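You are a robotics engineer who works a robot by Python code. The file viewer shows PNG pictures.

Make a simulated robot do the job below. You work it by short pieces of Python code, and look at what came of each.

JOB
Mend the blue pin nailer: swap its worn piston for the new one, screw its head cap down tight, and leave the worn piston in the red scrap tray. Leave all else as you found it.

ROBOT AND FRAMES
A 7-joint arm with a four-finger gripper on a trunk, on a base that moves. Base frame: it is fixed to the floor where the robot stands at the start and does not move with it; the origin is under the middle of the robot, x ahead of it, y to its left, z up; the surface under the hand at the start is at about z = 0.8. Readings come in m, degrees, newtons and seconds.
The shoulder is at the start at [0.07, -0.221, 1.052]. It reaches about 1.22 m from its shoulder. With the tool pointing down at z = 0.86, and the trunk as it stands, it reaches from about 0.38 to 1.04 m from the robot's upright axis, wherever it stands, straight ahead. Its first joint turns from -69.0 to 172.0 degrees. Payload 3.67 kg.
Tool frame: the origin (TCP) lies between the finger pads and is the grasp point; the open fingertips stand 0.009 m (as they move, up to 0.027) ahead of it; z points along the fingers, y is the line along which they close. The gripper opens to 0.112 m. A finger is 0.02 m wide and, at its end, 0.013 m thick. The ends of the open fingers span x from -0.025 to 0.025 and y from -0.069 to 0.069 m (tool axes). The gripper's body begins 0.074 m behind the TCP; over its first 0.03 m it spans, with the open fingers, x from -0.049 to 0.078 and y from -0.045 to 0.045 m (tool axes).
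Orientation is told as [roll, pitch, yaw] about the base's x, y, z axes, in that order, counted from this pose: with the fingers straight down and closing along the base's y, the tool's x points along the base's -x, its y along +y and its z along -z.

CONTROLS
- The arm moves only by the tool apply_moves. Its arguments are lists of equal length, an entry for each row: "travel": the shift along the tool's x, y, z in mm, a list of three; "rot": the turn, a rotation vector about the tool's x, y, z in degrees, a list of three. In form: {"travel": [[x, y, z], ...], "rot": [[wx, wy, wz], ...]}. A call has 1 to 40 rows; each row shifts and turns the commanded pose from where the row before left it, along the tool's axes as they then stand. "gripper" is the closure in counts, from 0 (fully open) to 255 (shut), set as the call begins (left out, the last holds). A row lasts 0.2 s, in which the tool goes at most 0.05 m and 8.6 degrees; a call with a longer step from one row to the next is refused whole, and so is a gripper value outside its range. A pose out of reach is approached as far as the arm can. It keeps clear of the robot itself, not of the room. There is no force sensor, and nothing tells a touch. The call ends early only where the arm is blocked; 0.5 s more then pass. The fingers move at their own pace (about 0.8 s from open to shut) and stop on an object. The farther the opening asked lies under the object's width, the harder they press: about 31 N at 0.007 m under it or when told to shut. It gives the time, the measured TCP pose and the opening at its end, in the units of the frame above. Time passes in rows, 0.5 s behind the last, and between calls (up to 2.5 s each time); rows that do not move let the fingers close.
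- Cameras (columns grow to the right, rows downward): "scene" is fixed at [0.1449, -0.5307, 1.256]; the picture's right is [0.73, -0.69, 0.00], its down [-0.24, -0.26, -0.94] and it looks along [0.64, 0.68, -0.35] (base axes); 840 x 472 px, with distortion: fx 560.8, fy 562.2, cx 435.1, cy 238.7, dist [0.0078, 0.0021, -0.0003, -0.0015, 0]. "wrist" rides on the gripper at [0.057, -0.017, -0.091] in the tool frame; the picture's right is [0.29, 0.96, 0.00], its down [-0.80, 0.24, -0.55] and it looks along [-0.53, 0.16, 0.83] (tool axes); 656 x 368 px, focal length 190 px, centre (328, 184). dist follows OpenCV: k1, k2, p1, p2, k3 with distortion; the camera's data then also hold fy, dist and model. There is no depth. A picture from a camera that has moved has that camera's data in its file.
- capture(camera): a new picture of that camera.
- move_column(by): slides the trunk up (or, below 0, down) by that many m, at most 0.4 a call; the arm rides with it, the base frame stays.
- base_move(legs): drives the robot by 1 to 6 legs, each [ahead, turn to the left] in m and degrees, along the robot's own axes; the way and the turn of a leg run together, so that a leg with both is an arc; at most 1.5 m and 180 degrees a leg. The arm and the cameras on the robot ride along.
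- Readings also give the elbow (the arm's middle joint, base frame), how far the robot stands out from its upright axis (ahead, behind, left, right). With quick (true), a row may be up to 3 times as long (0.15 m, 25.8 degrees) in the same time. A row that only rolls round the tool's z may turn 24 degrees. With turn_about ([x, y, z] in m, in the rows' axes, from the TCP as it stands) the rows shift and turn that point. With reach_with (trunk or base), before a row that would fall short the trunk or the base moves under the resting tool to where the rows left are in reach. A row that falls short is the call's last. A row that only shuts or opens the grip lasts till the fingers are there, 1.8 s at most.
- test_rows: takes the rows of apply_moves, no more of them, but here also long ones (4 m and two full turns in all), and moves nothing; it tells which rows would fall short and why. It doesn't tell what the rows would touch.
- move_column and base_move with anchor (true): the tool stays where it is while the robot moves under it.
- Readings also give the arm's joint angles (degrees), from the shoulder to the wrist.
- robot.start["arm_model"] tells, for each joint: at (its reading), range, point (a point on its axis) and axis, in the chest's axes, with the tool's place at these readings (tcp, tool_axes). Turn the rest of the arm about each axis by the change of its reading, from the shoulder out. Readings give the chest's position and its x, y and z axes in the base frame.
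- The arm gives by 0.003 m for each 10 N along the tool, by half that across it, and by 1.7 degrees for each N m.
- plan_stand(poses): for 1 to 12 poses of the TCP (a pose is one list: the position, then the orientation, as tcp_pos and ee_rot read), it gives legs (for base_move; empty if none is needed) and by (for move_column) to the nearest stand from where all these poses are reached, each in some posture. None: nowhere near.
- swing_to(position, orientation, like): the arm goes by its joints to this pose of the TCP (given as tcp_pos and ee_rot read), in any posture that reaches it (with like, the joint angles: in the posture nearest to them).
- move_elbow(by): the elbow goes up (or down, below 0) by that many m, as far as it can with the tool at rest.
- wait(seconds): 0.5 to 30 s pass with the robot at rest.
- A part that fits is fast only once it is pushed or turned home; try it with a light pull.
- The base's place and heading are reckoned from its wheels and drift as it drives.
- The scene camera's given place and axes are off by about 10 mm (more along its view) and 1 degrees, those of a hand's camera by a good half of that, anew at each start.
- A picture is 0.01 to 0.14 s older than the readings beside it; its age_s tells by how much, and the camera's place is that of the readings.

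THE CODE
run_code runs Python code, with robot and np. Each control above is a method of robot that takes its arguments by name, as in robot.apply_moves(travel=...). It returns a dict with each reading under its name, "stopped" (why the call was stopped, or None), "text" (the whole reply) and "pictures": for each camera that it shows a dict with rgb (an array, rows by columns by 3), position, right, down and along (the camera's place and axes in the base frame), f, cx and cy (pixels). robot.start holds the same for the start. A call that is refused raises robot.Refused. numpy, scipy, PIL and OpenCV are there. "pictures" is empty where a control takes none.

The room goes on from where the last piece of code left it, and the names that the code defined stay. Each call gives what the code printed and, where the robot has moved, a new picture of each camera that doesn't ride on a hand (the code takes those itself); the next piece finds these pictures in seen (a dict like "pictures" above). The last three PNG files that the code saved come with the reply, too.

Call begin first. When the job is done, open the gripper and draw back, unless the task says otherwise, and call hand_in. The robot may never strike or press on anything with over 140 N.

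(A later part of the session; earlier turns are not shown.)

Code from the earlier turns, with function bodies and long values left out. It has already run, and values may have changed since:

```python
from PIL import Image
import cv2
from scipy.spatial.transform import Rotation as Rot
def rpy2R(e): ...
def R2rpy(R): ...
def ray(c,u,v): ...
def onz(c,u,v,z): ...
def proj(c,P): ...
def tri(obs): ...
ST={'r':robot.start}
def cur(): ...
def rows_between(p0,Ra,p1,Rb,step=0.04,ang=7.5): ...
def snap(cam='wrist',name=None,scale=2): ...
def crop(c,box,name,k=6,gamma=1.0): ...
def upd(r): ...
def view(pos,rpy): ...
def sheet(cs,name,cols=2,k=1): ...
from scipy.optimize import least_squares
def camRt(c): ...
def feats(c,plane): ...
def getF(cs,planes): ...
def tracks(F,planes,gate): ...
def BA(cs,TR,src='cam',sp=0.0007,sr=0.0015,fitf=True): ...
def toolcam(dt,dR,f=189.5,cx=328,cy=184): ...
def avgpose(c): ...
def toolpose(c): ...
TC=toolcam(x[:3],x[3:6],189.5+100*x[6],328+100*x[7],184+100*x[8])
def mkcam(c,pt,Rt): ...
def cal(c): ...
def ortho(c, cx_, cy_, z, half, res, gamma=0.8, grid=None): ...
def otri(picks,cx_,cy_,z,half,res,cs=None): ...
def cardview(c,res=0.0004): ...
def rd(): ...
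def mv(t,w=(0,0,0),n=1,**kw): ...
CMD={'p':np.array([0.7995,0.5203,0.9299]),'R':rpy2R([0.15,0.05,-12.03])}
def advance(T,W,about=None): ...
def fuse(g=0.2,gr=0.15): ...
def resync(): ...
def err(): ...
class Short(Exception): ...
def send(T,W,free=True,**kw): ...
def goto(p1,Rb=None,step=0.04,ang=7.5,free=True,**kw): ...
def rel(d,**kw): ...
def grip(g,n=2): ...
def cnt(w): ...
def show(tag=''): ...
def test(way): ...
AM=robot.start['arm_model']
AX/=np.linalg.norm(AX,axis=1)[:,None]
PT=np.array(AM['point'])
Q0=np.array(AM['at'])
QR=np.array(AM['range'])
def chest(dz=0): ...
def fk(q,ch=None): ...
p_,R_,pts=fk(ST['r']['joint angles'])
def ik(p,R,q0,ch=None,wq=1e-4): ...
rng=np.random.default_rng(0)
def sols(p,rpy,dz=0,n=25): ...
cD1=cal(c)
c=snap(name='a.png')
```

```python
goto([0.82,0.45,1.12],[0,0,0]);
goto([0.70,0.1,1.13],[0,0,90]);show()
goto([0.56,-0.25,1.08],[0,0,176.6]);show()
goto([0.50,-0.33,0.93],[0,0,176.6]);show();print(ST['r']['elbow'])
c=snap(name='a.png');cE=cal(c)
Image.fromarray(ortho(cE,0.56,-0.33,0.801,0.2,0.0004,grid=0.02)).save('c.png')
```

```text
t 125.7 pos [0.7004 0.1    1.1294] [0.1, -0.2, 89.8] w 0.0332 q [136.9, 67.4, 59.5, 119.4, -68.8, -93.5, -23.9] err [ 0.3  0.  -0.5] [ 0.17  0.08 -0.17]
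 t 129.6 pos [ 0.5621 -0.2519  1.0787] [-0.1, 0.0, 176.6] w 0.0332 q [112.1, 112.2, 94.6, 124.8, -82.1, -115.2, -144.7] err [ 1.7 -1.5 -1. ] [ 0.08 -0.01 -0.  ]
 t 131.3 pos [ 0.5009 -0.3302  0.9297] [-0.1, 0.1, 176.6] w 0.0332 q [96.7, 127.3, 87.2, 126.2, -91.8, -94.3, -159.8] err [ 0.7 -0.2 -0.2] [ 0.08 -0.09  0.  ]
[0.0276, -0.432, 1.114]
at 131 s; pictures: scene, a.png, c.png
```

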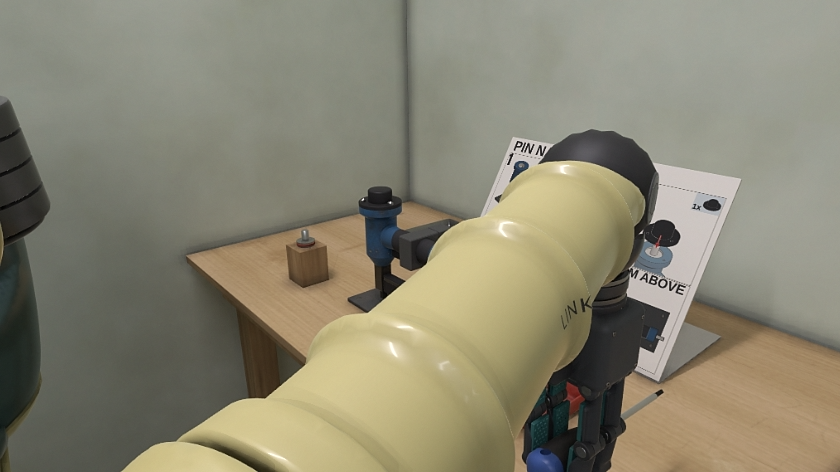

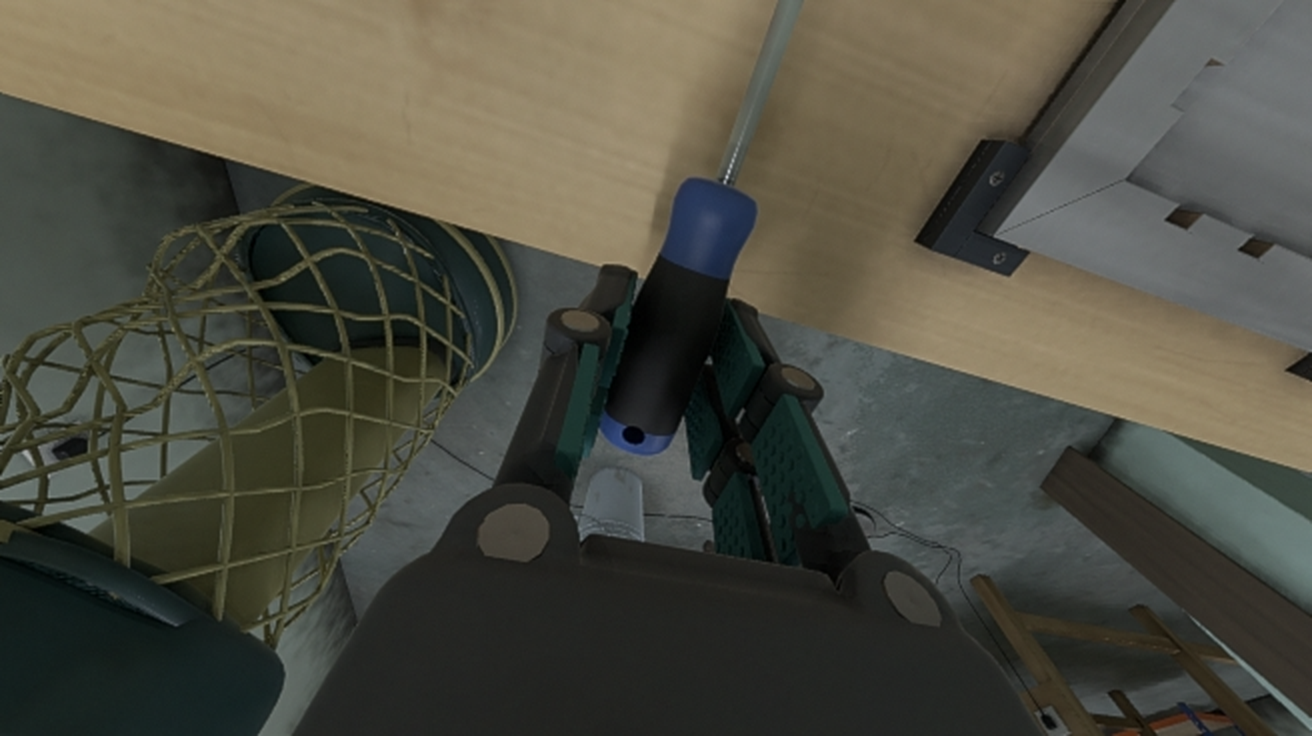

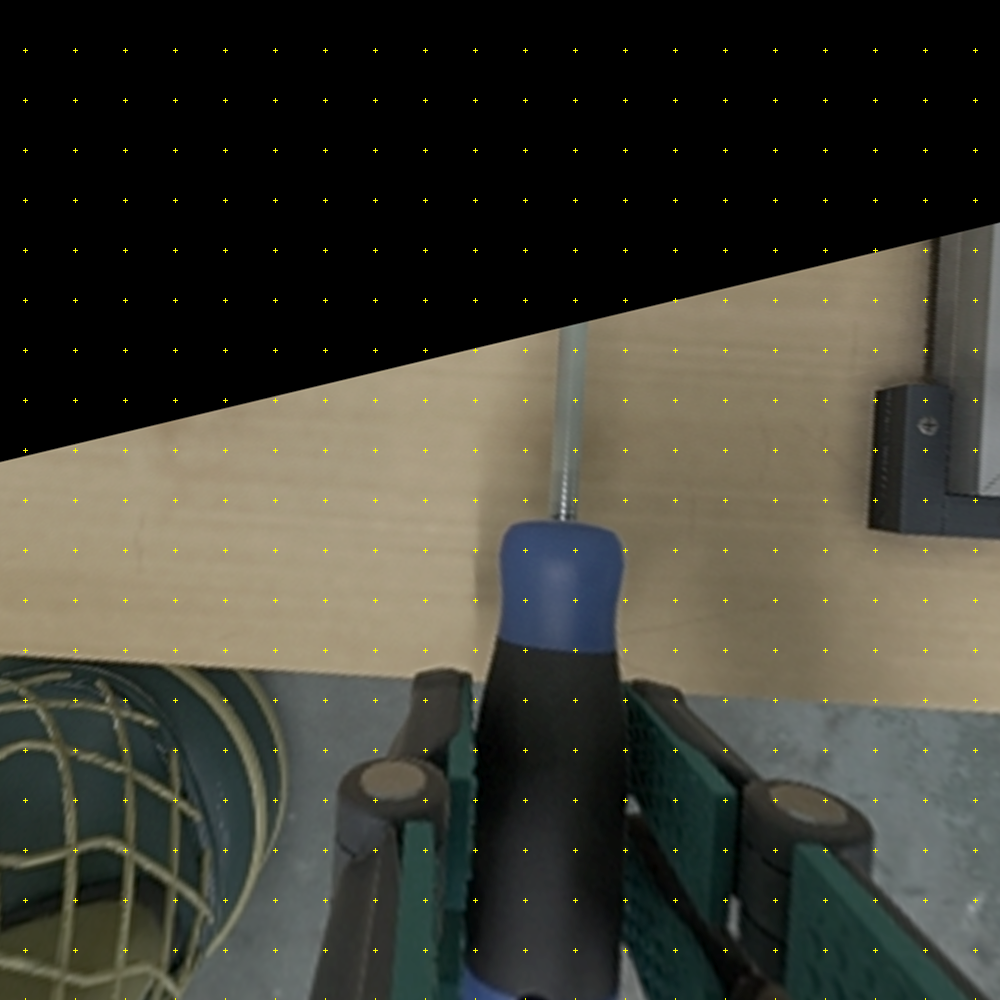

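```python
goto([0.488,-0.33,0.85],step=0.02);show()
goto([0.488,-0.33,0.8295],step=0.005);show()
c_a=snap()
grip(cnt(0.039),3);show()
upd(robot.wait(seconds=1))
c_b=snap()
sheet([crop(c,(230,0,450,260),None,3) for c in(c_a,c_b)],'a.png')
```

```text
t 132.9 pos [ 0.489  -0.3296  0.8483] [-0.1, 0.1, 176.6] w 0.0332 q [95.8, 128.7, 77.6, 126.4, -97.6, -85.7, -160.4] err [ 0.8  0.3 -1.4] [ 0.07 -0.08  0.  ]
 t 134.1 pos [ 0.4901 -0.3298  0.83  ] [0.0, 0.2, 176.6] w 0.0332 q [95.5, 128.4, 75.2, 126.0, -99.0, -83.4, -160.2] err [1.7 0.2 0.4] [-0.03 -0.14 -0.  ]
 t 135.3 pos [ 0.4888 -0.3281  0.829 ] [-0.1, 0.2, 176.6] w 0.0392 q [95.5, 128.3, 75.1, 126.0, -99.1, -83.3, -160.1] err [ 0.4  1.9 -0.6] [ 0.07 -0.15  0.  ]
at 136 s; pictures: scene, a.png
```

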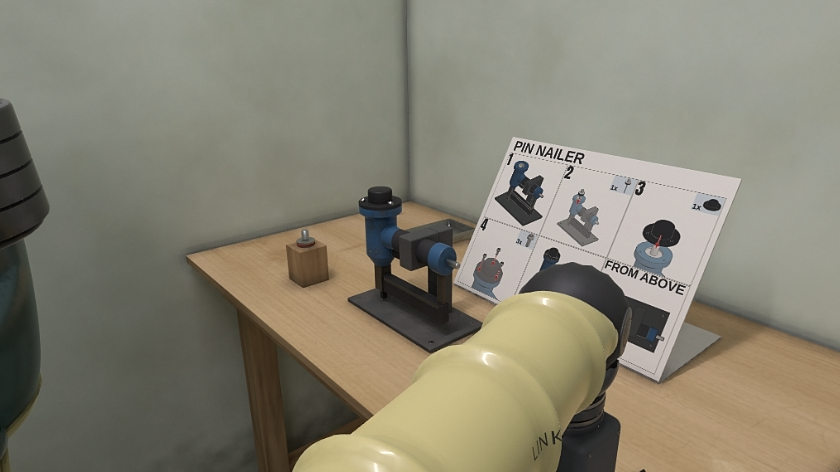

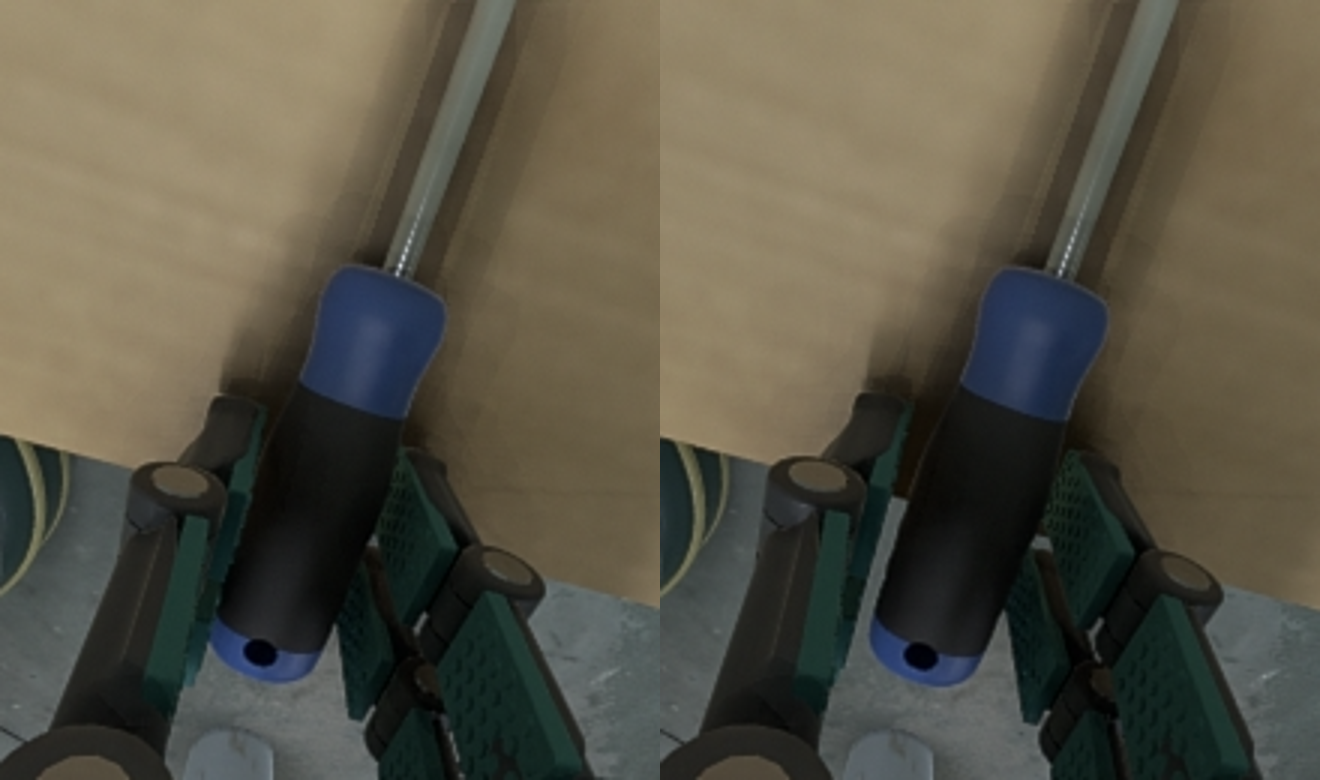

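```python
grip(cnt(0.06),3)
rel([0,0,0.05],step=0.015)
grip(cnt(0.085),2)
goto([0.53,-0.33,0.92],step=0.02);show()
cE1=cal(snap())
goto([0.54,-0.26,0.93],[0,0,150],step=0.02);show()
cE2=cal(snap())
goto([0.60,-0.36,0.93],[0,0,150],step=0.02);show()
cE3=cal(snap())
sheet([ortho(c,0.55,-0.335,0.814,0.12,0.0003,grid=0.02)[:,200:600] for c in(cE1,cE2,cE3)],'c.png',cols=3)
```

```text
t 140.7 pos [ 0.5299 -0.3313  0.9186] [-0.2, 0.1, 176.6] w 0.0851 q [97.3, 124.0, 85.0, 123.6, -92.7, -92.9, -159.1] err [-0.1 -1.  -1.1] [ 0.14 -0.03  0.  ]
 t 141.8 pos [ 0.54   -0.2588  0.9301] [0.1, -0.2, 150.0] w 0.0851 q [97.3, 119.9, 85.5, 129.3, -91.6, -93.9, -122.6] err [-0.   1.   0.1] [0.01 0.19 0.  ]
 t 144.2 pos [ 0.5991 -0.3584  0.9315] [-0.2, -0.2, 150.1] w 0.0851 q [99.9, 116.9, 84.3, 115.9, -93.2, -94.8, -133.1] err [-0.7  1.3  1.2] [0.23 0.06 0.08]
at 144 s; pictures: scene, c.png
```

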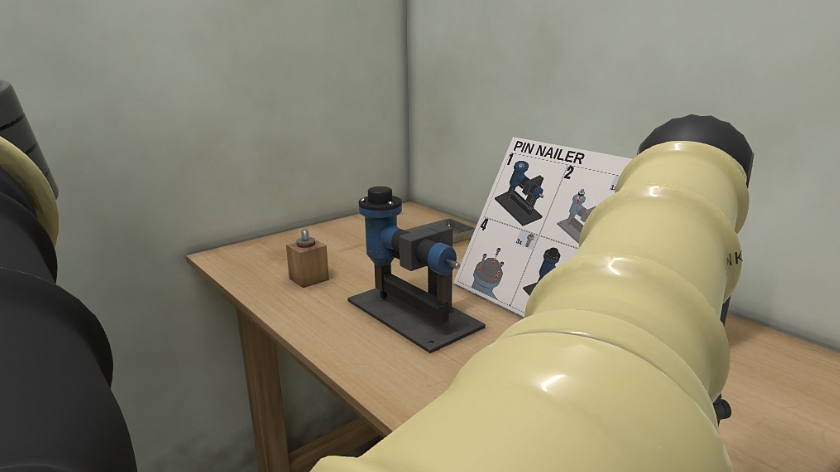

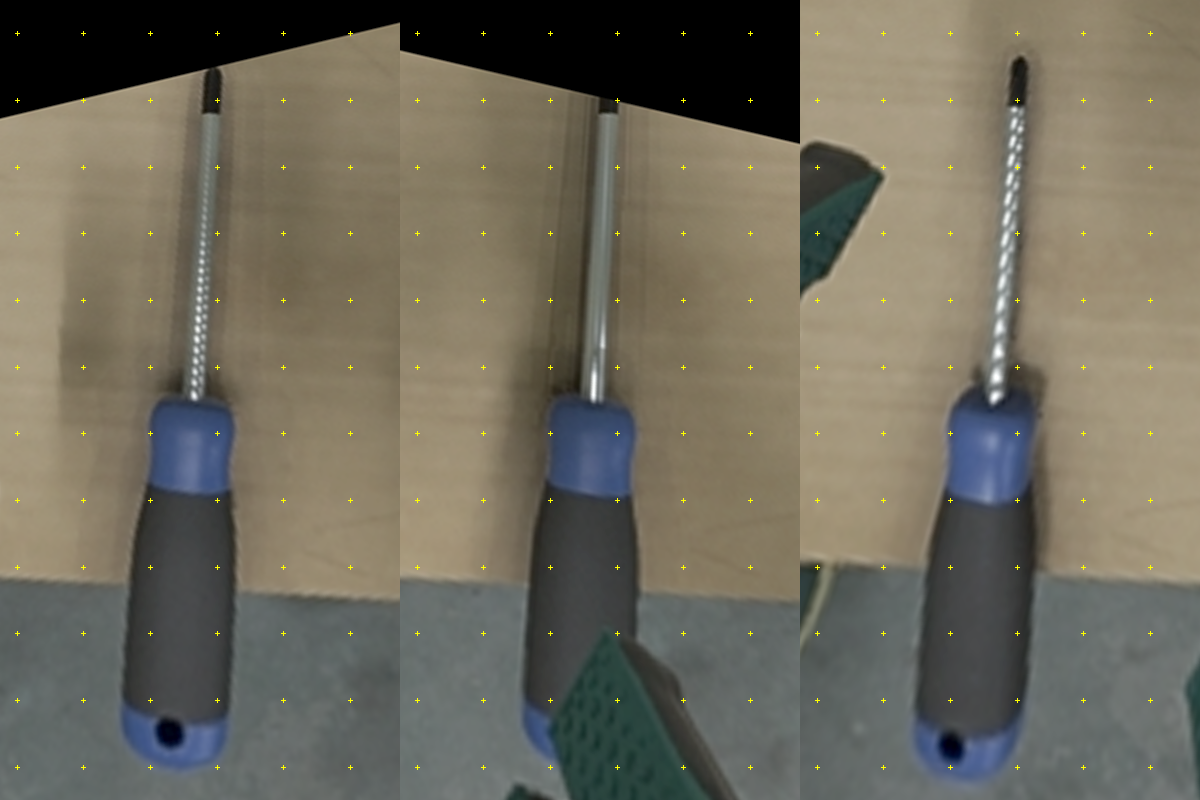

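```python
cs=[cE1,cE2,cE3];pe=(0.55,-0.335,0.814,0.12,0.0003)
b1=otri({0:(411,113),1:(408,113),2:(417,105)},*pe,cs=cs);print(b1)
b2=otri({0:(396,400),1:(395,402),2:(395,402)},*pe,cs=cs);print(b2)
b3=otri({0:(370,733),2:(351,746)},*pe,cs=cs);print(b3)
d=b1[0]-b2[0];d/=np.linalg.norm(d);print(d,np.degrees(np.arctan2(d[1],d[0])),np.degrees(np.arcsin(d[2])))
def frame(z,xh):
    z=np.array(z,float);z/=np.linalg.norm(z);x_=np.array(xh,float)-z*np.dot(xh,z);x_/=np.linalg.norm(x_);return np.stack([x_,np.cross(z,x_),z],1)
def dirv(yaw,down): return np.array([np.cos(np.radians(yaw))*np.cos(np.radians(down)),np.sin(np.radians(yaw))*np.cos(np.radians(down)),-np.sin(np.radians(down))])
dA=dirv(-3.5,3.2)
RH_side=frame(dA,[0,-1,0]);RH_up=frame(dA,[0,0,1])
for R_ in(RH_side,RH_up):
  for q0 in([90,135,40,128,-95,50,-110],[60,122,45,128,-85,75,-110],[70,133,42,128,89,-56,-20]):
    for P_ in([0.36,-0.322,0.90],[0.39,-0.324,0.822],[0.46,-0.328,0.818]):
        q,e=ik(np.array(P_),R_,np.array(q0,float));print(q.round(0),round(e,4),fk(q)[2][3].round(2))
print(R2rpy(RH_side),ST['r']['joint angles'])
```

```text
(array([ 0.6371, -0.3392,  0.807 ]), [0.1, 0.4, 0.3])
(array([ 0.5498, -0.3336,  0.8145]), [0.4, 0.3, 0.1])
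(array([ 0.4627, -0.3245,  0.8307]), [0.5, 0.5])
[ 0.9943 -0.0643 -0.0846] -3.700132481703532 -4.852140510710046
[  59.  144.   44.  136. -100.   61. -105.] 0.0 [-0.07 -0.37  1.34]
[  77.  144.   37.  130. -102.   51. -109.] 0.0 [-0.11 -0.38  1.22]
[  82.  139.   40.  129.  -94.   46. -114.] 0.0 [-0.08 -0.4   1.18]
[  47.  135.   45.  136.  -95.   75. -107.] 0.0 [ 0.03 -0.4   1.37]
[  56.  125.   39.  130.  -90.   77. -112.] 0.0 [ 0.08 -0.44  1.29]
[  58.  122.   46.  129.  -84.   71. -113.] 0.0 [ 0.09 -0.45  1.27]
[ 55. 141.  44. 136.  82. -65.  74.] 0.0 [-0.04 -0.38  1.35]
[ 67. 134.  37. 130.  85. -65.  69.] 0.0 [-0.02 -0.42  1.26]
[ 73. 132.  41. 129.  91. -56.  66.] 0.0 [-0.01 -0.43  1.22]
[  57.  144.   49.  129. -114.   59. -169.] 0.082 [-0.06 -0.37  1.36]
[  77.  144.   42.  122. -122.   48. -169.] 0.0799 [-0.11 -0.38  1.22]
[  88.  144.   46.  121. -124.   35. -169.] 0.0726 [-0.11 -0.38  1.15]
[  57.  144.   49.  129. -114.   59. -169.] 0.082 [-0.06 -0.37  1.36]
[  77.  144.   42.  122. -122.   48. -169.] 0.0799 [-0.11 -0.38  1.22]
[  88.  144.   46.  121. -124.   35. -169.] 0.0726 [-0.11 -0.38  1.15]
[ 49. 136.  45. 136.  85. -73. -17.] 0.0 [ 0.02 -0.4   1.37]
[ 70. 136.  37. 130.  83. -61. -20.] 0.0 [-0.04 -0.41  1.25]
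[ 72. 131.  41. 129.  91. -58. -24.] 0.0 [-0.   -0.43  1.23]
[-86.8      0.1953  86.5109] [99.9, 116.9, 84.3, 115.9, -93.2, -94.8, -133.1]
at 144 s; pictures: none, as the robot has not moved
```

```python
def swing(p,R,like=None):
    R=np.array(R,float)
    if R.shape==(3,): R=rpy2R(R)
    kw={} if like is None else dict(like=[float(v) for v in like])
    r=upd(robot.swing_to(position=[float(v) for v in p],orientation=[float(v) for v in R2rpy(R)],**kw))
    CMD['p'],CMD['R']=np.array(p,float),R
    if np.abs(err()[0]).max()>4 or np.abs(err()[1]).max()>1: print(r['text']);resync()
    return r
def column(by):
    r=upd(robot.move_column(by=by));CMD['p']=CMD['p']+[0,0,by];fuse(0.5,0.3);return r
column(0.12);show()
goto([0.52,-0.33,1.03],[0,0,120]);show()
q,e=ik(np.array([0.50,-0.33,1.0]),RH_side,np.array([75,125,40,125,-90,65,-110.]));print(q,e,fk(q)[2][3])
swing([0.50,-0.33,1.0],RH_side,q);show();print(ST['r']['elbow'])
test([([0.385,-0.323,0.93],RH_side),([0.385,-0.323,0.823],RH_side),([0.46,-0.328,0.819],RH_side)])
c=snap(name='a.png')
```

```text
t 146.2 pos [ 0.5992 -0.3564  1.0516] [-0.2, -0.2, 150.1] w 0.0851 q [100.4, 116.8, 83.3, 115.0, -93.2, -94.4, -133.9] err [-0.3  1.6  0.7] [0.16 0.04 0.06]
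 t 148.5 pos [ 0.5202 -0.3295  1.031 ] [-0.2, -0.1, 119.9] w 0.0851 q [99.4, 125.5, 82.1, 125.1, -94.7, -92.8, -102.2] err [0.2 0.4 0.8] [ 0.16 -0.1  -0.09]
[  66.1511  131.9516   53.3062  131.4204  -82.1803   53.344  -113.5038] 3.189981517570398e-08 [ 0.0029 -0.4177  1.3934]
 t 154.0 pos [ 0.5011 -0.3307  0.9991] [-86.8, 0.2, 86.5] w 0.0851 q [66.3, 131.9, 53.3, 130.8, -82.5, 53.1, -112.7] err [ 1.1 -0.7 -0.9] [-0.    0.   -0.01]
[0.0003, -0.413, 1.3957]
every row is in reach
at 154 s; pictures: scene, a.png
```

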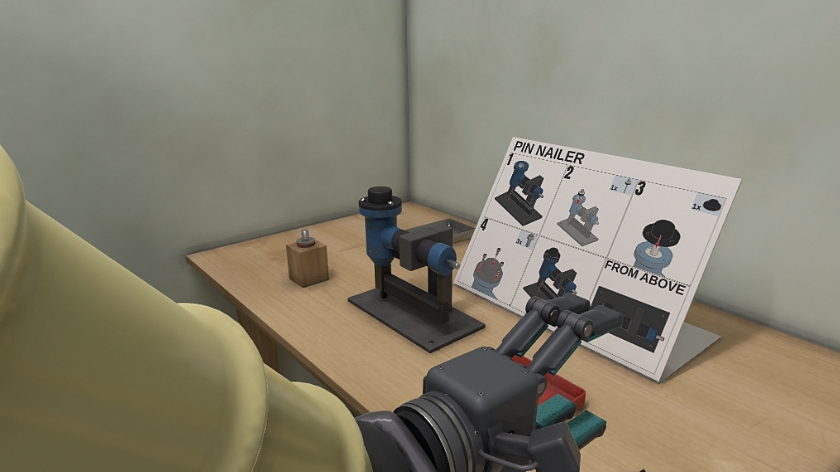

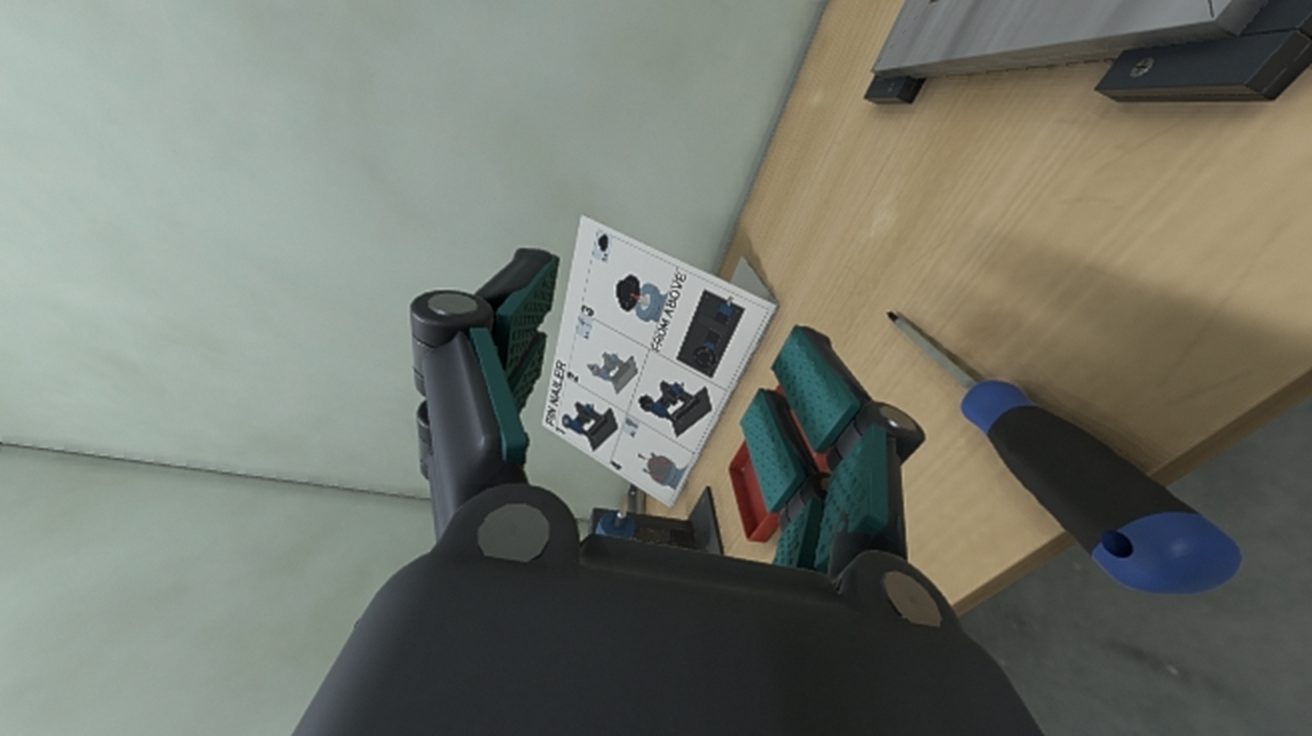

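```python
goto([0.39,-0.323,0.94],step=0.03);show()
goto([0.39,-0.323,0.823],step=0.02);show()
grip(cnt(0.055),3)
goto([0.41,-0.3245,0.822],step=0.01);show()
cH1=cal(snap(name='a.png'))
def planeview(c,O,U,V,hu,hv,res,gamma=0.8,grid=None):
    Rc,tc=camRt(c);K=np.array([[c['f'],0,c['cx']],[0,c.get('fy',c['f']),c['cy']],[0,0,1]])
    O=np.array(O,float);U=np.array(U,float);V=np.array(V,float)
    H=K@Rc.T@np.stack([U*res,V*res,O-U*hu-V*hv-tc],1)
    im=cv2.warpPerspective(c['rgb'],H,(int(round(2*hu/res)),int(round(2*hv/res))),flags=cv2.INTER_CUBIC|cv2.WARP_INVERSE_MAP)
    im=(255*(im/255.)**gamma).astype(np.uint8)
    if grid:
        for a in np.arange(-int(hu/grid),int(hu/grid)+1):
            for b in np.arange(-int(hv/grid),int(hv/grid)+1):
                cv2.drawMarker(im,(int(round((hu+a*grid)/res)),int(round((hv+b*grid)/res))),(255,255,0) if a or b else (255,0,0),cv2.MARKER_CROSS,5 if a or b else 11,1)
    return im
Uh=dirv(-3.5,0)
Image.fromarray(planeview(cH1,[0.55,-0.3336,0.81],Uh,[0,0,-1],0.13,0.04,0.0002,grid=0.01)).save('b.png')
```

```text
t 155.5 pos [ 0.3902 -0.324   0.9398] [-86.9, 0.3, 86.5] w 0.0851 q [67.8, 133.0, 36.5, 128.2, -95.4, 64.2, -109.4] err [ 0.2 -0.8 -0.2] [-0.09 -0.08 -0.01]
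 t 157.2 pos [ 0.3904 -0.3221  0.823 ] [-86.9, 0.3, 86.5] w 0.0851 q [84.5, 125.3, 18.1, 116.9, -95.8, 69.6, -111.6] err [0.3 0.7 0. ] [-0.08 -0.07 -0.01]
 t 159.5 pos [ 0.41   -0.326   0.8225] [-86.8, 0.3, 86.4] w 0.0544 q [87.3, 124.5, 17.6, 115.5, -94.7, 68.0, -111.9] err [ 0.  -1.2  0.4] [-0.06  0.03 -0.09]
at 159 s; pictures: scene, a.png, b.png
```

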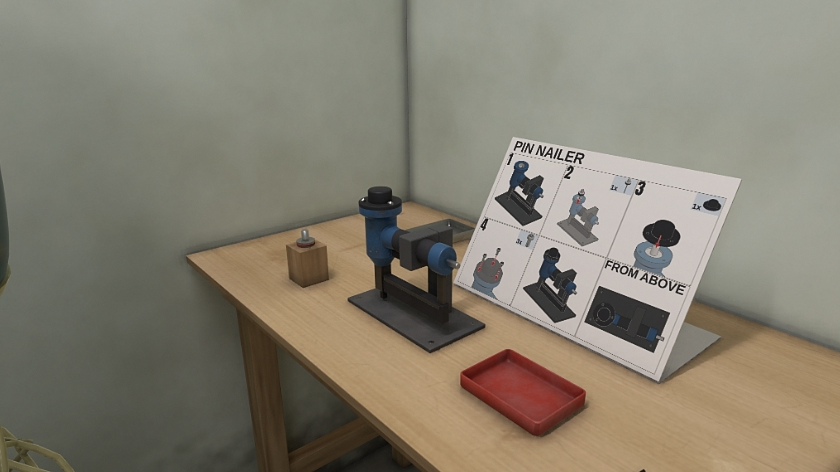

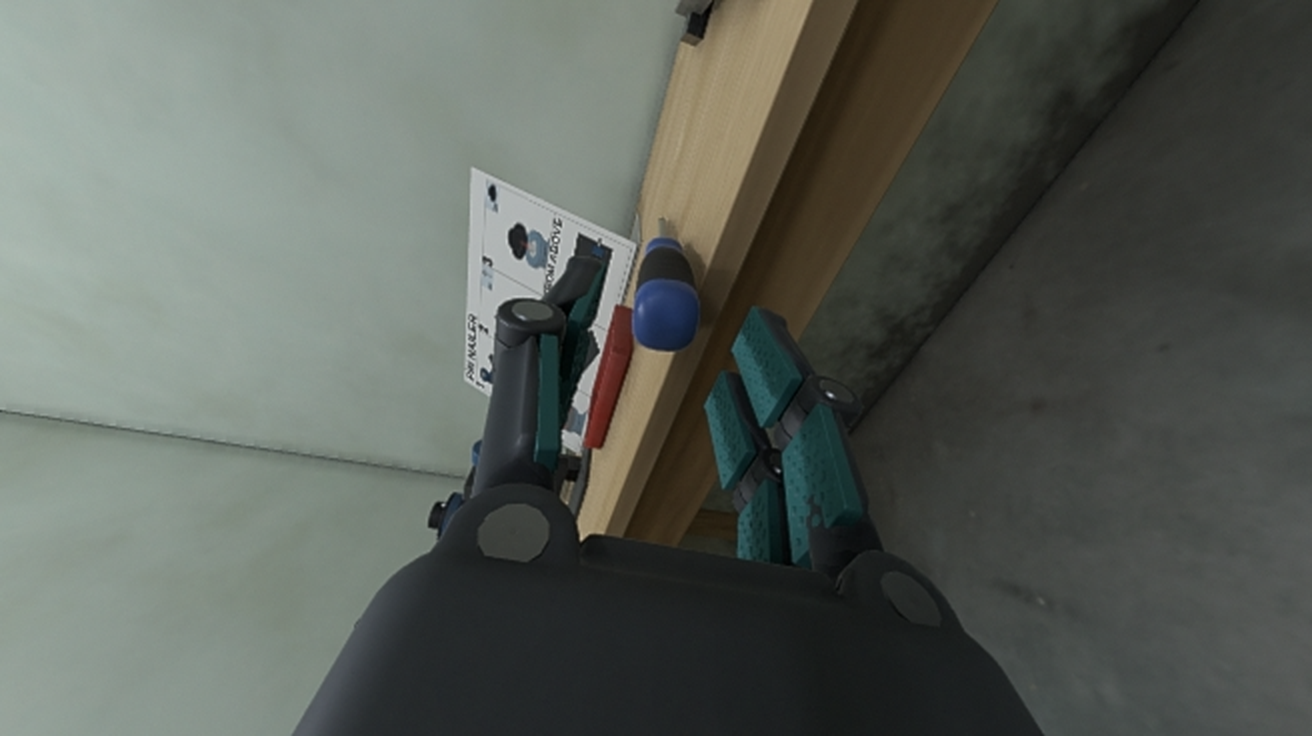

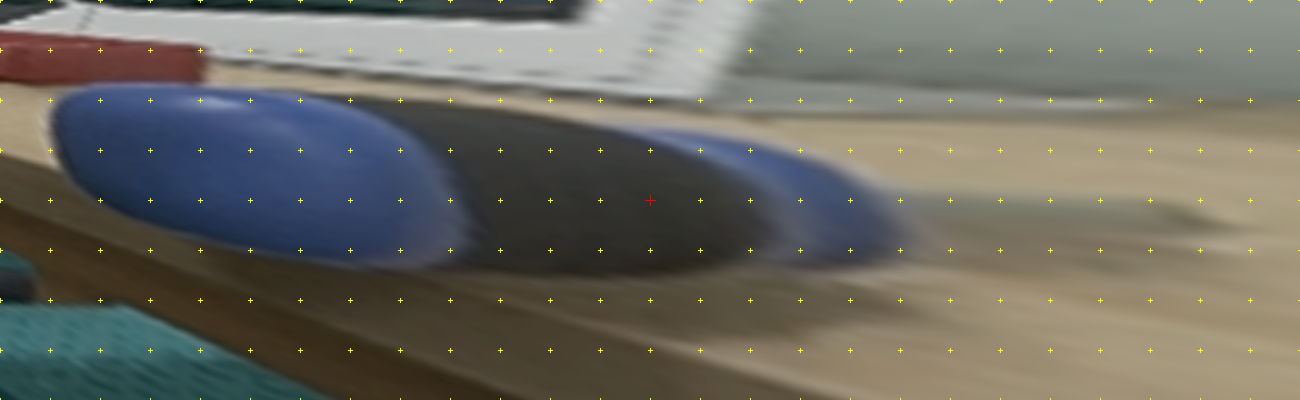

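```python
PROF=[(0.0,0.0005),(0.006,0.0025),(0.014,0.003),(0.1005,0.003),(0.102,0.009),(0.109,0.0125),(0.122,0.0113),(0.135,0.013),(0.15,0.0152),(0.165,0.016),(0.191,0.0155),(0.199,0.0135),(0.204,0.009)]
def overlay(c,tip,dz,box,k=5,gamma=0.75,prof=PROF):
    im=np.array(crop(c,box,None,k,gamma));F_=frame(dz,[0.3,0.5,0.8]);a=np.linspace(0,2*np.pi,40)
    for s_,r_ in prof:
        pts=tip-F_[:,2]*s_+r_*(np.outer(np.cos(a),F_[:,0])+np.outer(np.sin(a),F_[:,1]))
        uv=(proj(c,pts)+0.5-box[:2])*k-0.5
        cv2.polylines(im,[np.round(uv*16).astype(np.int32)],True,(255,255,0),1,cv2.LINE_AA,4)
    return im
dA=dirv(-3.55,3.7);PA=np.array([0.4864,-0.3295,0.8175]);tipA=PA+dA*(0.6505-0.4864)/dA[0];print(tipA)
RH=frame(dirv(-3.55,3.3),[0,-1,0])
PG=PA-dA*0.0277+[0,0,0.0004];print(PG)
goto(PG-dA*0.02,RH,step=0.01);cH2=cal(snap())
goto(PG,RH,step=0.005);show();cH3=cal(snap())
sheet([overlay(c,tipA,dA,(290,90,380,240)) for c in(cH1,cH2,cH3)],'a.png',cols=3)
Image.fromarray(cH3['rgb']).resize((1312,736)).save('b.png')
```

```text
[ 0.6505 -0.3397  0.8069]
[ 0.4588 -0.3278  0.8197]
 t 161.8 pos [ 0.4593 -0.3284  0.8203] [-86.9, 0.2, 86.5] w 0.0544 q [89.6, 121.9, 19.6, 114.6, -90.7, 65.4, -113.0] err [ 0.4 -0.5  0.5] [-0.01 -0.17  0.03]
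at 162 s; pictures: scene, a.png, b.png
```

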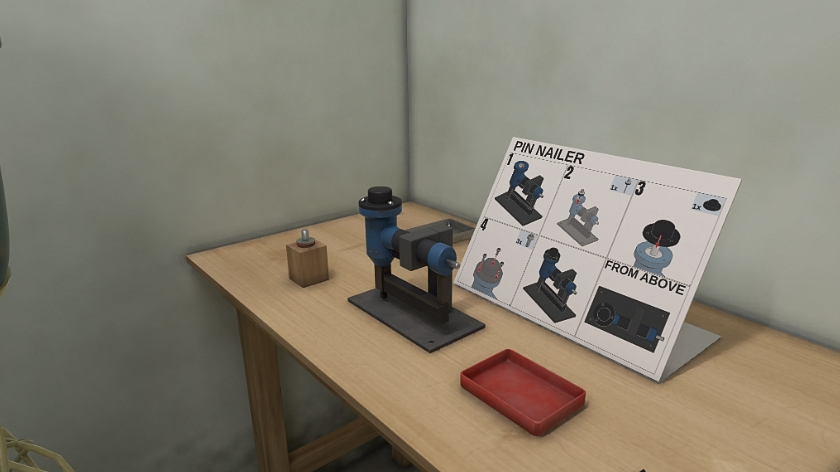

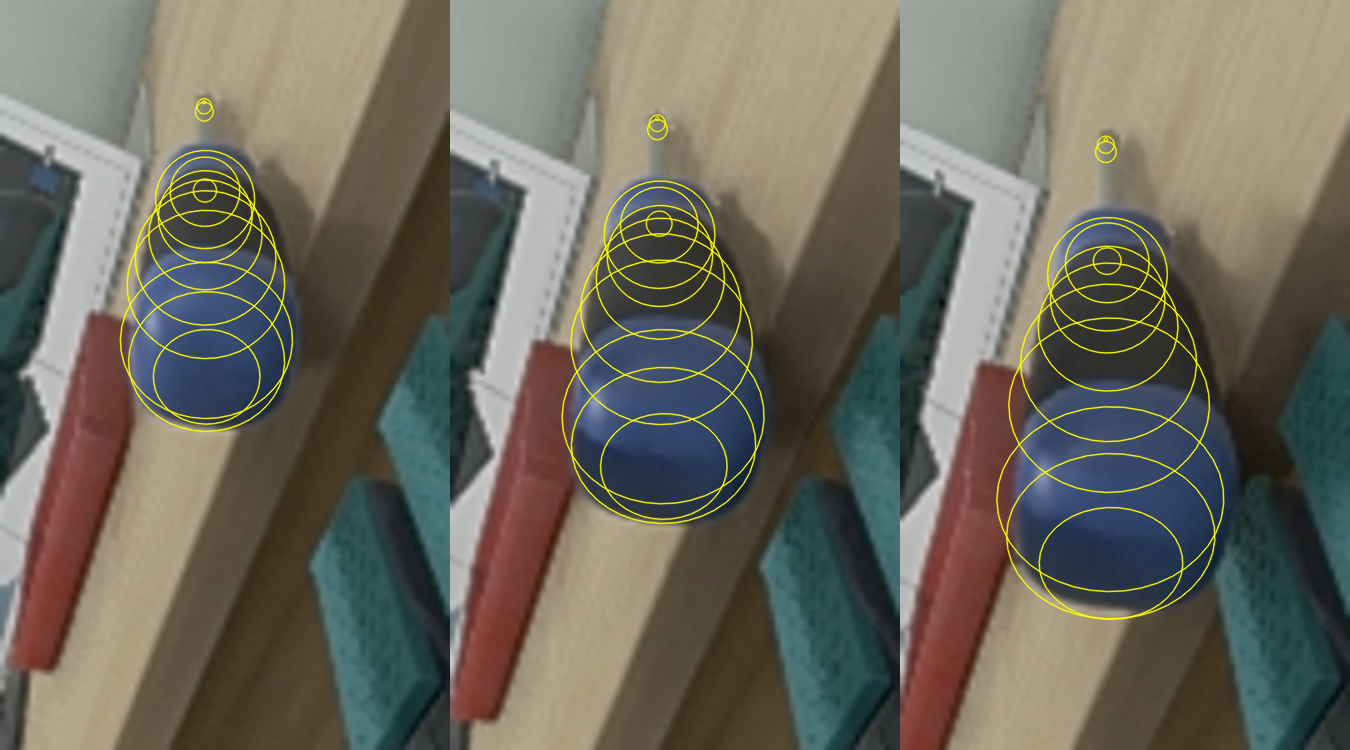

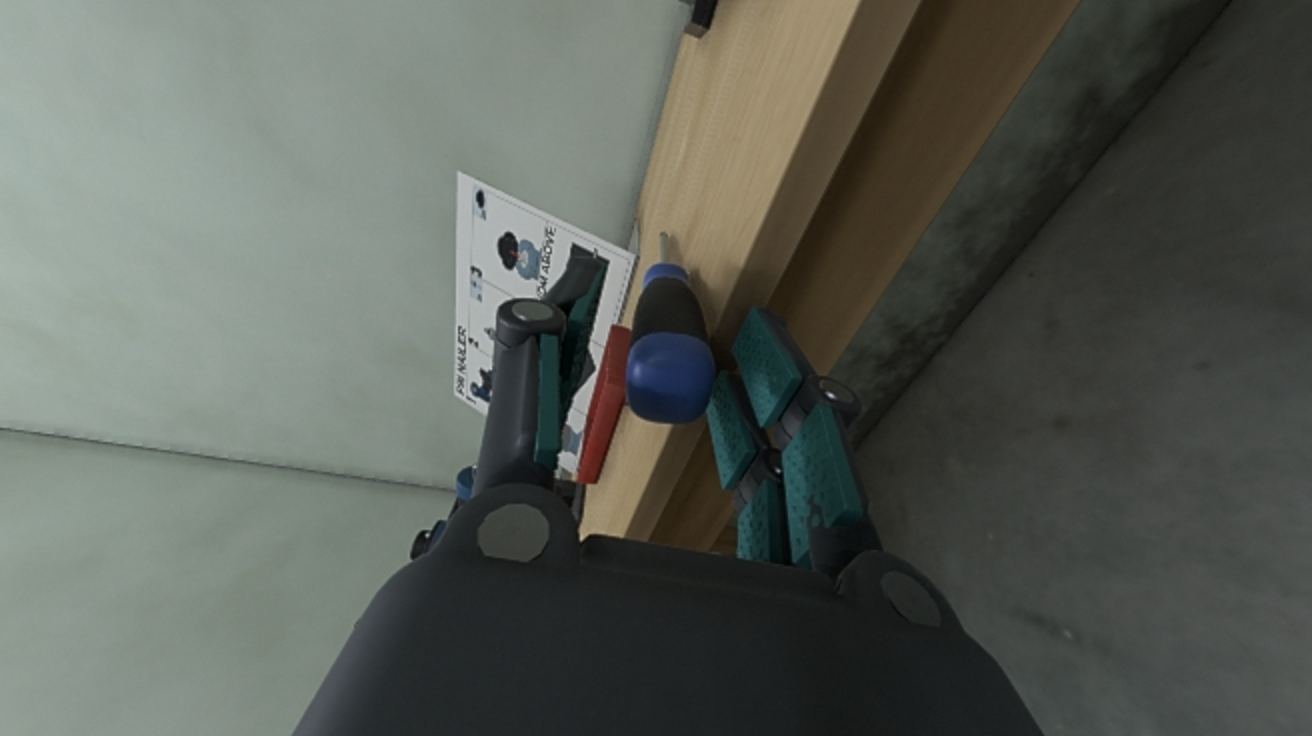

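```python
goto(PG-dA*0.055,RH,step=0.02)
Pv=PG-dA*0.055-RH@np.array([TC['position'][0],TC['position'][1],0])-[0,0,0.002]
goto(Pv,RH,step=0.02);goto(Pv+dA*0.05,RH,step=0.02);show()
cH4=cal(snap())
im1=planeview(cH4,PA-[0,0,0.002]-dA*0.02,-RH[:,0]*-1,[0,0,-1],0.03,0.03,0.0001,gamma=0.6,grid=0.005)
goto(Pv,RH,step=0.02);goto(PG-dA*0.055,RH,step=0.02)
R2=RH@Rot.from_rotvec([0,0,np.radians(-50)]).as_matrix()
goto(PG-dA*0.055,R2);goto(PG-dA*0.004-[0,0,0.002],R2,step=0.015);show()
cH5=cal(snap())
sheet([im1,overlay(cH5,tipA,dirv(-3.55,3.0),(290,100,380,230))],'a.png',cols=2)
```

```text
t 165.4 pos [ 0.4563 -0.256   0.795 ] [-86.8, 0.2, 86.5] w 0.0544 q [98.4, 123.1, 10.8, 118.7, -89.5, 65.3, -122.2] err [-0.5  0.2  0.7] [-0.   -0.09  0.03]
 t 170.7 pos [ 0.4562 -0.3267  0.8173] [-84.5, 49.8, 90.5] w 0.0544 q [89.6, 123.4, 20.4, 115.2, -91.3, 63.8, -163.0] err [ 1.1  0.7 -0.5] [ 0.25  0.19 -0.15]
at 171 s; pictures: scene, a.png
```

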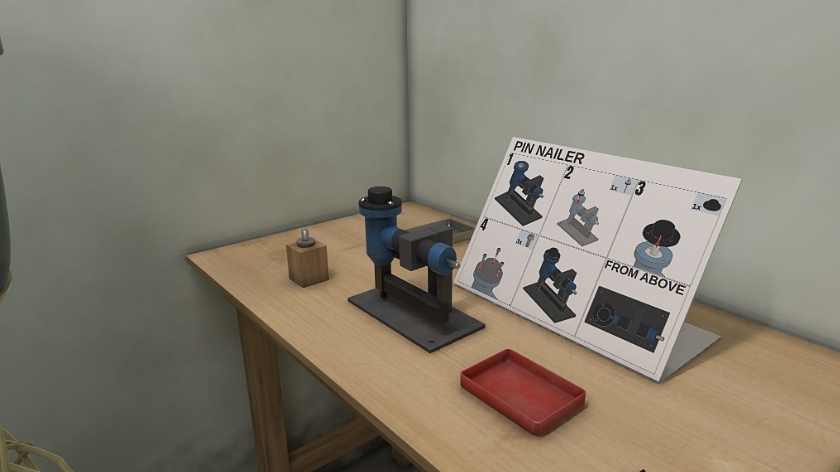

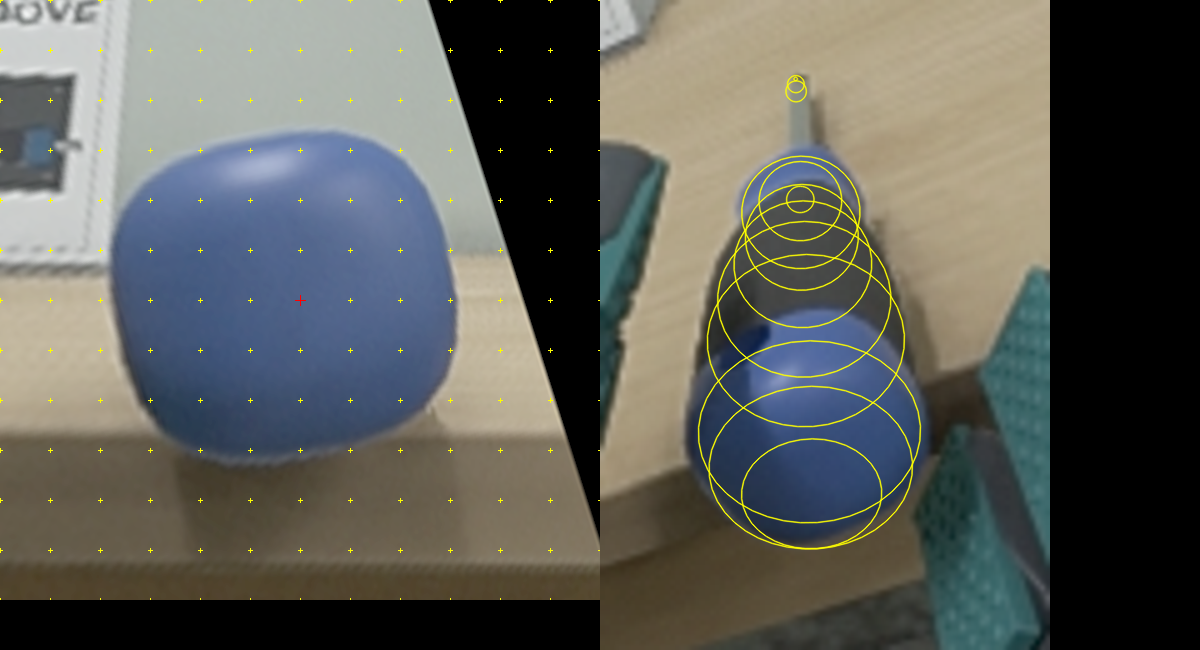

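```python
dA=dirv(-4.1,3.0);RH=frame(dA,[0,-1,0])
RG=RH@Rot.from_rotvec([0,0,np.radians(30)]).as_matrix()
PG=np.array([0.4586,-0.3274,0.8175])
goto(PG-dA*0.006,RG);show()
goto(PG,RG,step=0.003);show()
c0=snap()
grip(cnt(0.038),2);show()
grip(cnt(0.030),2);show();c1=snap()
grip(255,4);show();c2=snap()
sheet([crop(c,(260,90,400,260),None,3,0.75) for c in(c0,c1,c2)],'a.png',cols=3)
```

```text
t 173.6 pos [ 0.4528 -0.3264  0.8185] [-86.4, -30.1, 84.2] w 0.0544 q [90.8, 123.0, 18.5, 114.4, -91.3, 65.1, -83.0] err [0.1 0.5 0.5] [0.32 0.07 0.07]
 t 174.2 pos [ 0.4593 -0.3267  0.8161] [-86.4, -29.9, 84.2] w 0.0544 q [91.2, 122.6, 18.6, 114.3, -90.7, 64.8, -83.3] err [ 0.6  0.6 -1.1] [0.15 0.09 0.07]
 t 175.0 pos [ 0.4583 -0.3278  0.8176] [-86.4, -29.9, 84.2] w 0.0385 q [91.0, 122.6, 18.8, 114.3, -90.7, 64.8, -83.2] err [-0.4 -0.5  0.4] [0.15 0.09 0.07]
 t 175.8 pos [ 0.4576 -0.3287  0.8169] [-86.3, -30.0, 84.2] w 0.0316 q [91.1, 122.6, 18.6, 114.3, -90.8, 64.9, -83.1] err [-1.1 -1.4 -0.3] [0.25 0.17 0.12]
 t 177.0 pos [ 0.4596 -0.3277  0.8159] [-86.4, -29.7, 84.3] w 0.0316 q [91.2, 122.6, 18.6, 114.2, -90.7, 64.9, -83.4] err [ 0.9 -0.4 -1.3] [-0.05  0.11  0.17]
at 177 s; pictures: scene, a.png
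```

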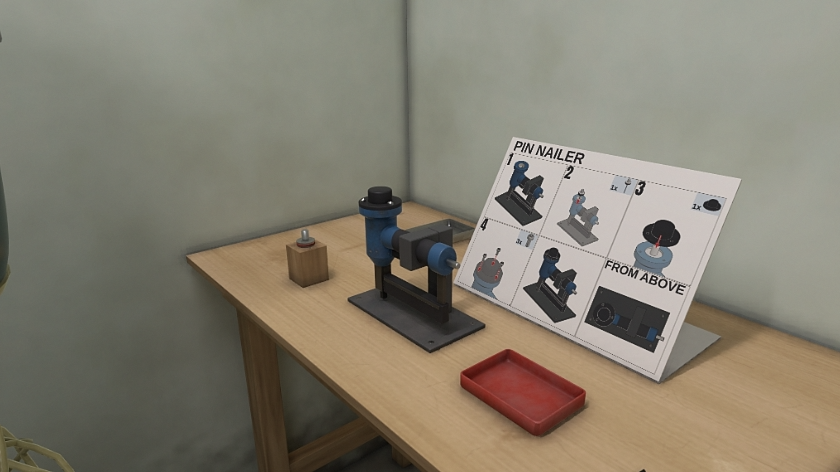

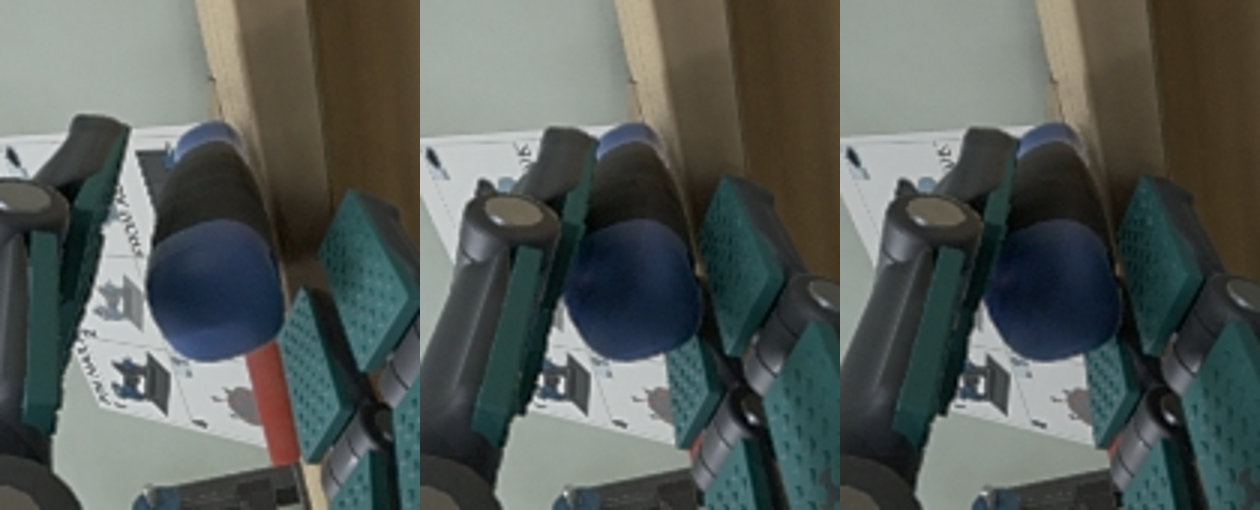

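```python
PARK=dict(p=CMD['p'].copy(),R=CMD['R'].copy(),q=ST['r']['joint angles'])
rel([-0.002,0,0.03],step=0.006);show();c3=snap()
rel([0.08,0,0.17],step=0.03);show();c4=snap()
sheet([crop(c,(260,90,400,260),None,3,0.75) for c in(c2,c3,c4)],'a.png',cols=3)
for q0 in([100,100,70,115,-85,-90,-60],[120,70,50,115,-70,-85,-60]):
    q,e=ik(np.array([0.62,-0.2,1.15]),rpy2R([0,0,110]),np.array(q0,float));print(q.round(0),e,fk(q)[2][3])
for q0 in([150,50,45,110,-55,-85,0],[120,60,60,110,-70,-90,0]):
    q,e=ik(np.array([0.707,0.176,1.19]),rpy2R([0,0,60]),np.array(q0,float));print(q.round(0),e,fk(q)[2][3])
```

```text
t 178.6 pos [ 0.4563 -0.3288  0.848 ] [-86.5, -29.6, 84.2] w 0.0316 q [86.5, 124.1, 23.8, 117.3, -90.5, 63.5, -83.5] err [-0.4 -1.2  0.6] [-0.14  0.03  0.02]
 t 180.6 pos [ 0.5384 -0.3282  1.016 ] [-86.6, -29.8, 84.2] w 0.0316 q [70.6, 132.1, 56.8, 131.3, -76.7, 47.3, -87.1] err [ 1.4 -0.5 -1.1] [ 0.05 -0.06 -0.02]
[ 112.  106.   84.  124.  -86. -106.  -73.] 1.691676856653503e-08 [ 0.2295 -0.4477  1.2376]
[ 128.  107.   71.  124.  -89. -111.  -73.] 3.3560060329329576e-08 [ 0.241  -0.4414  1.1987]
[144.  52.  39. 120. -65. -73.   8.] 1.8709282741685484e-08 [ 0.5015 -0.24    1.5398]
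[125.  60.  63. 120. -73. -86.  13.] 1.4896201661948929e-08 [ 0.5333 -0.2724  1.4342]
at 181 s; pictures: scene, a.png
```

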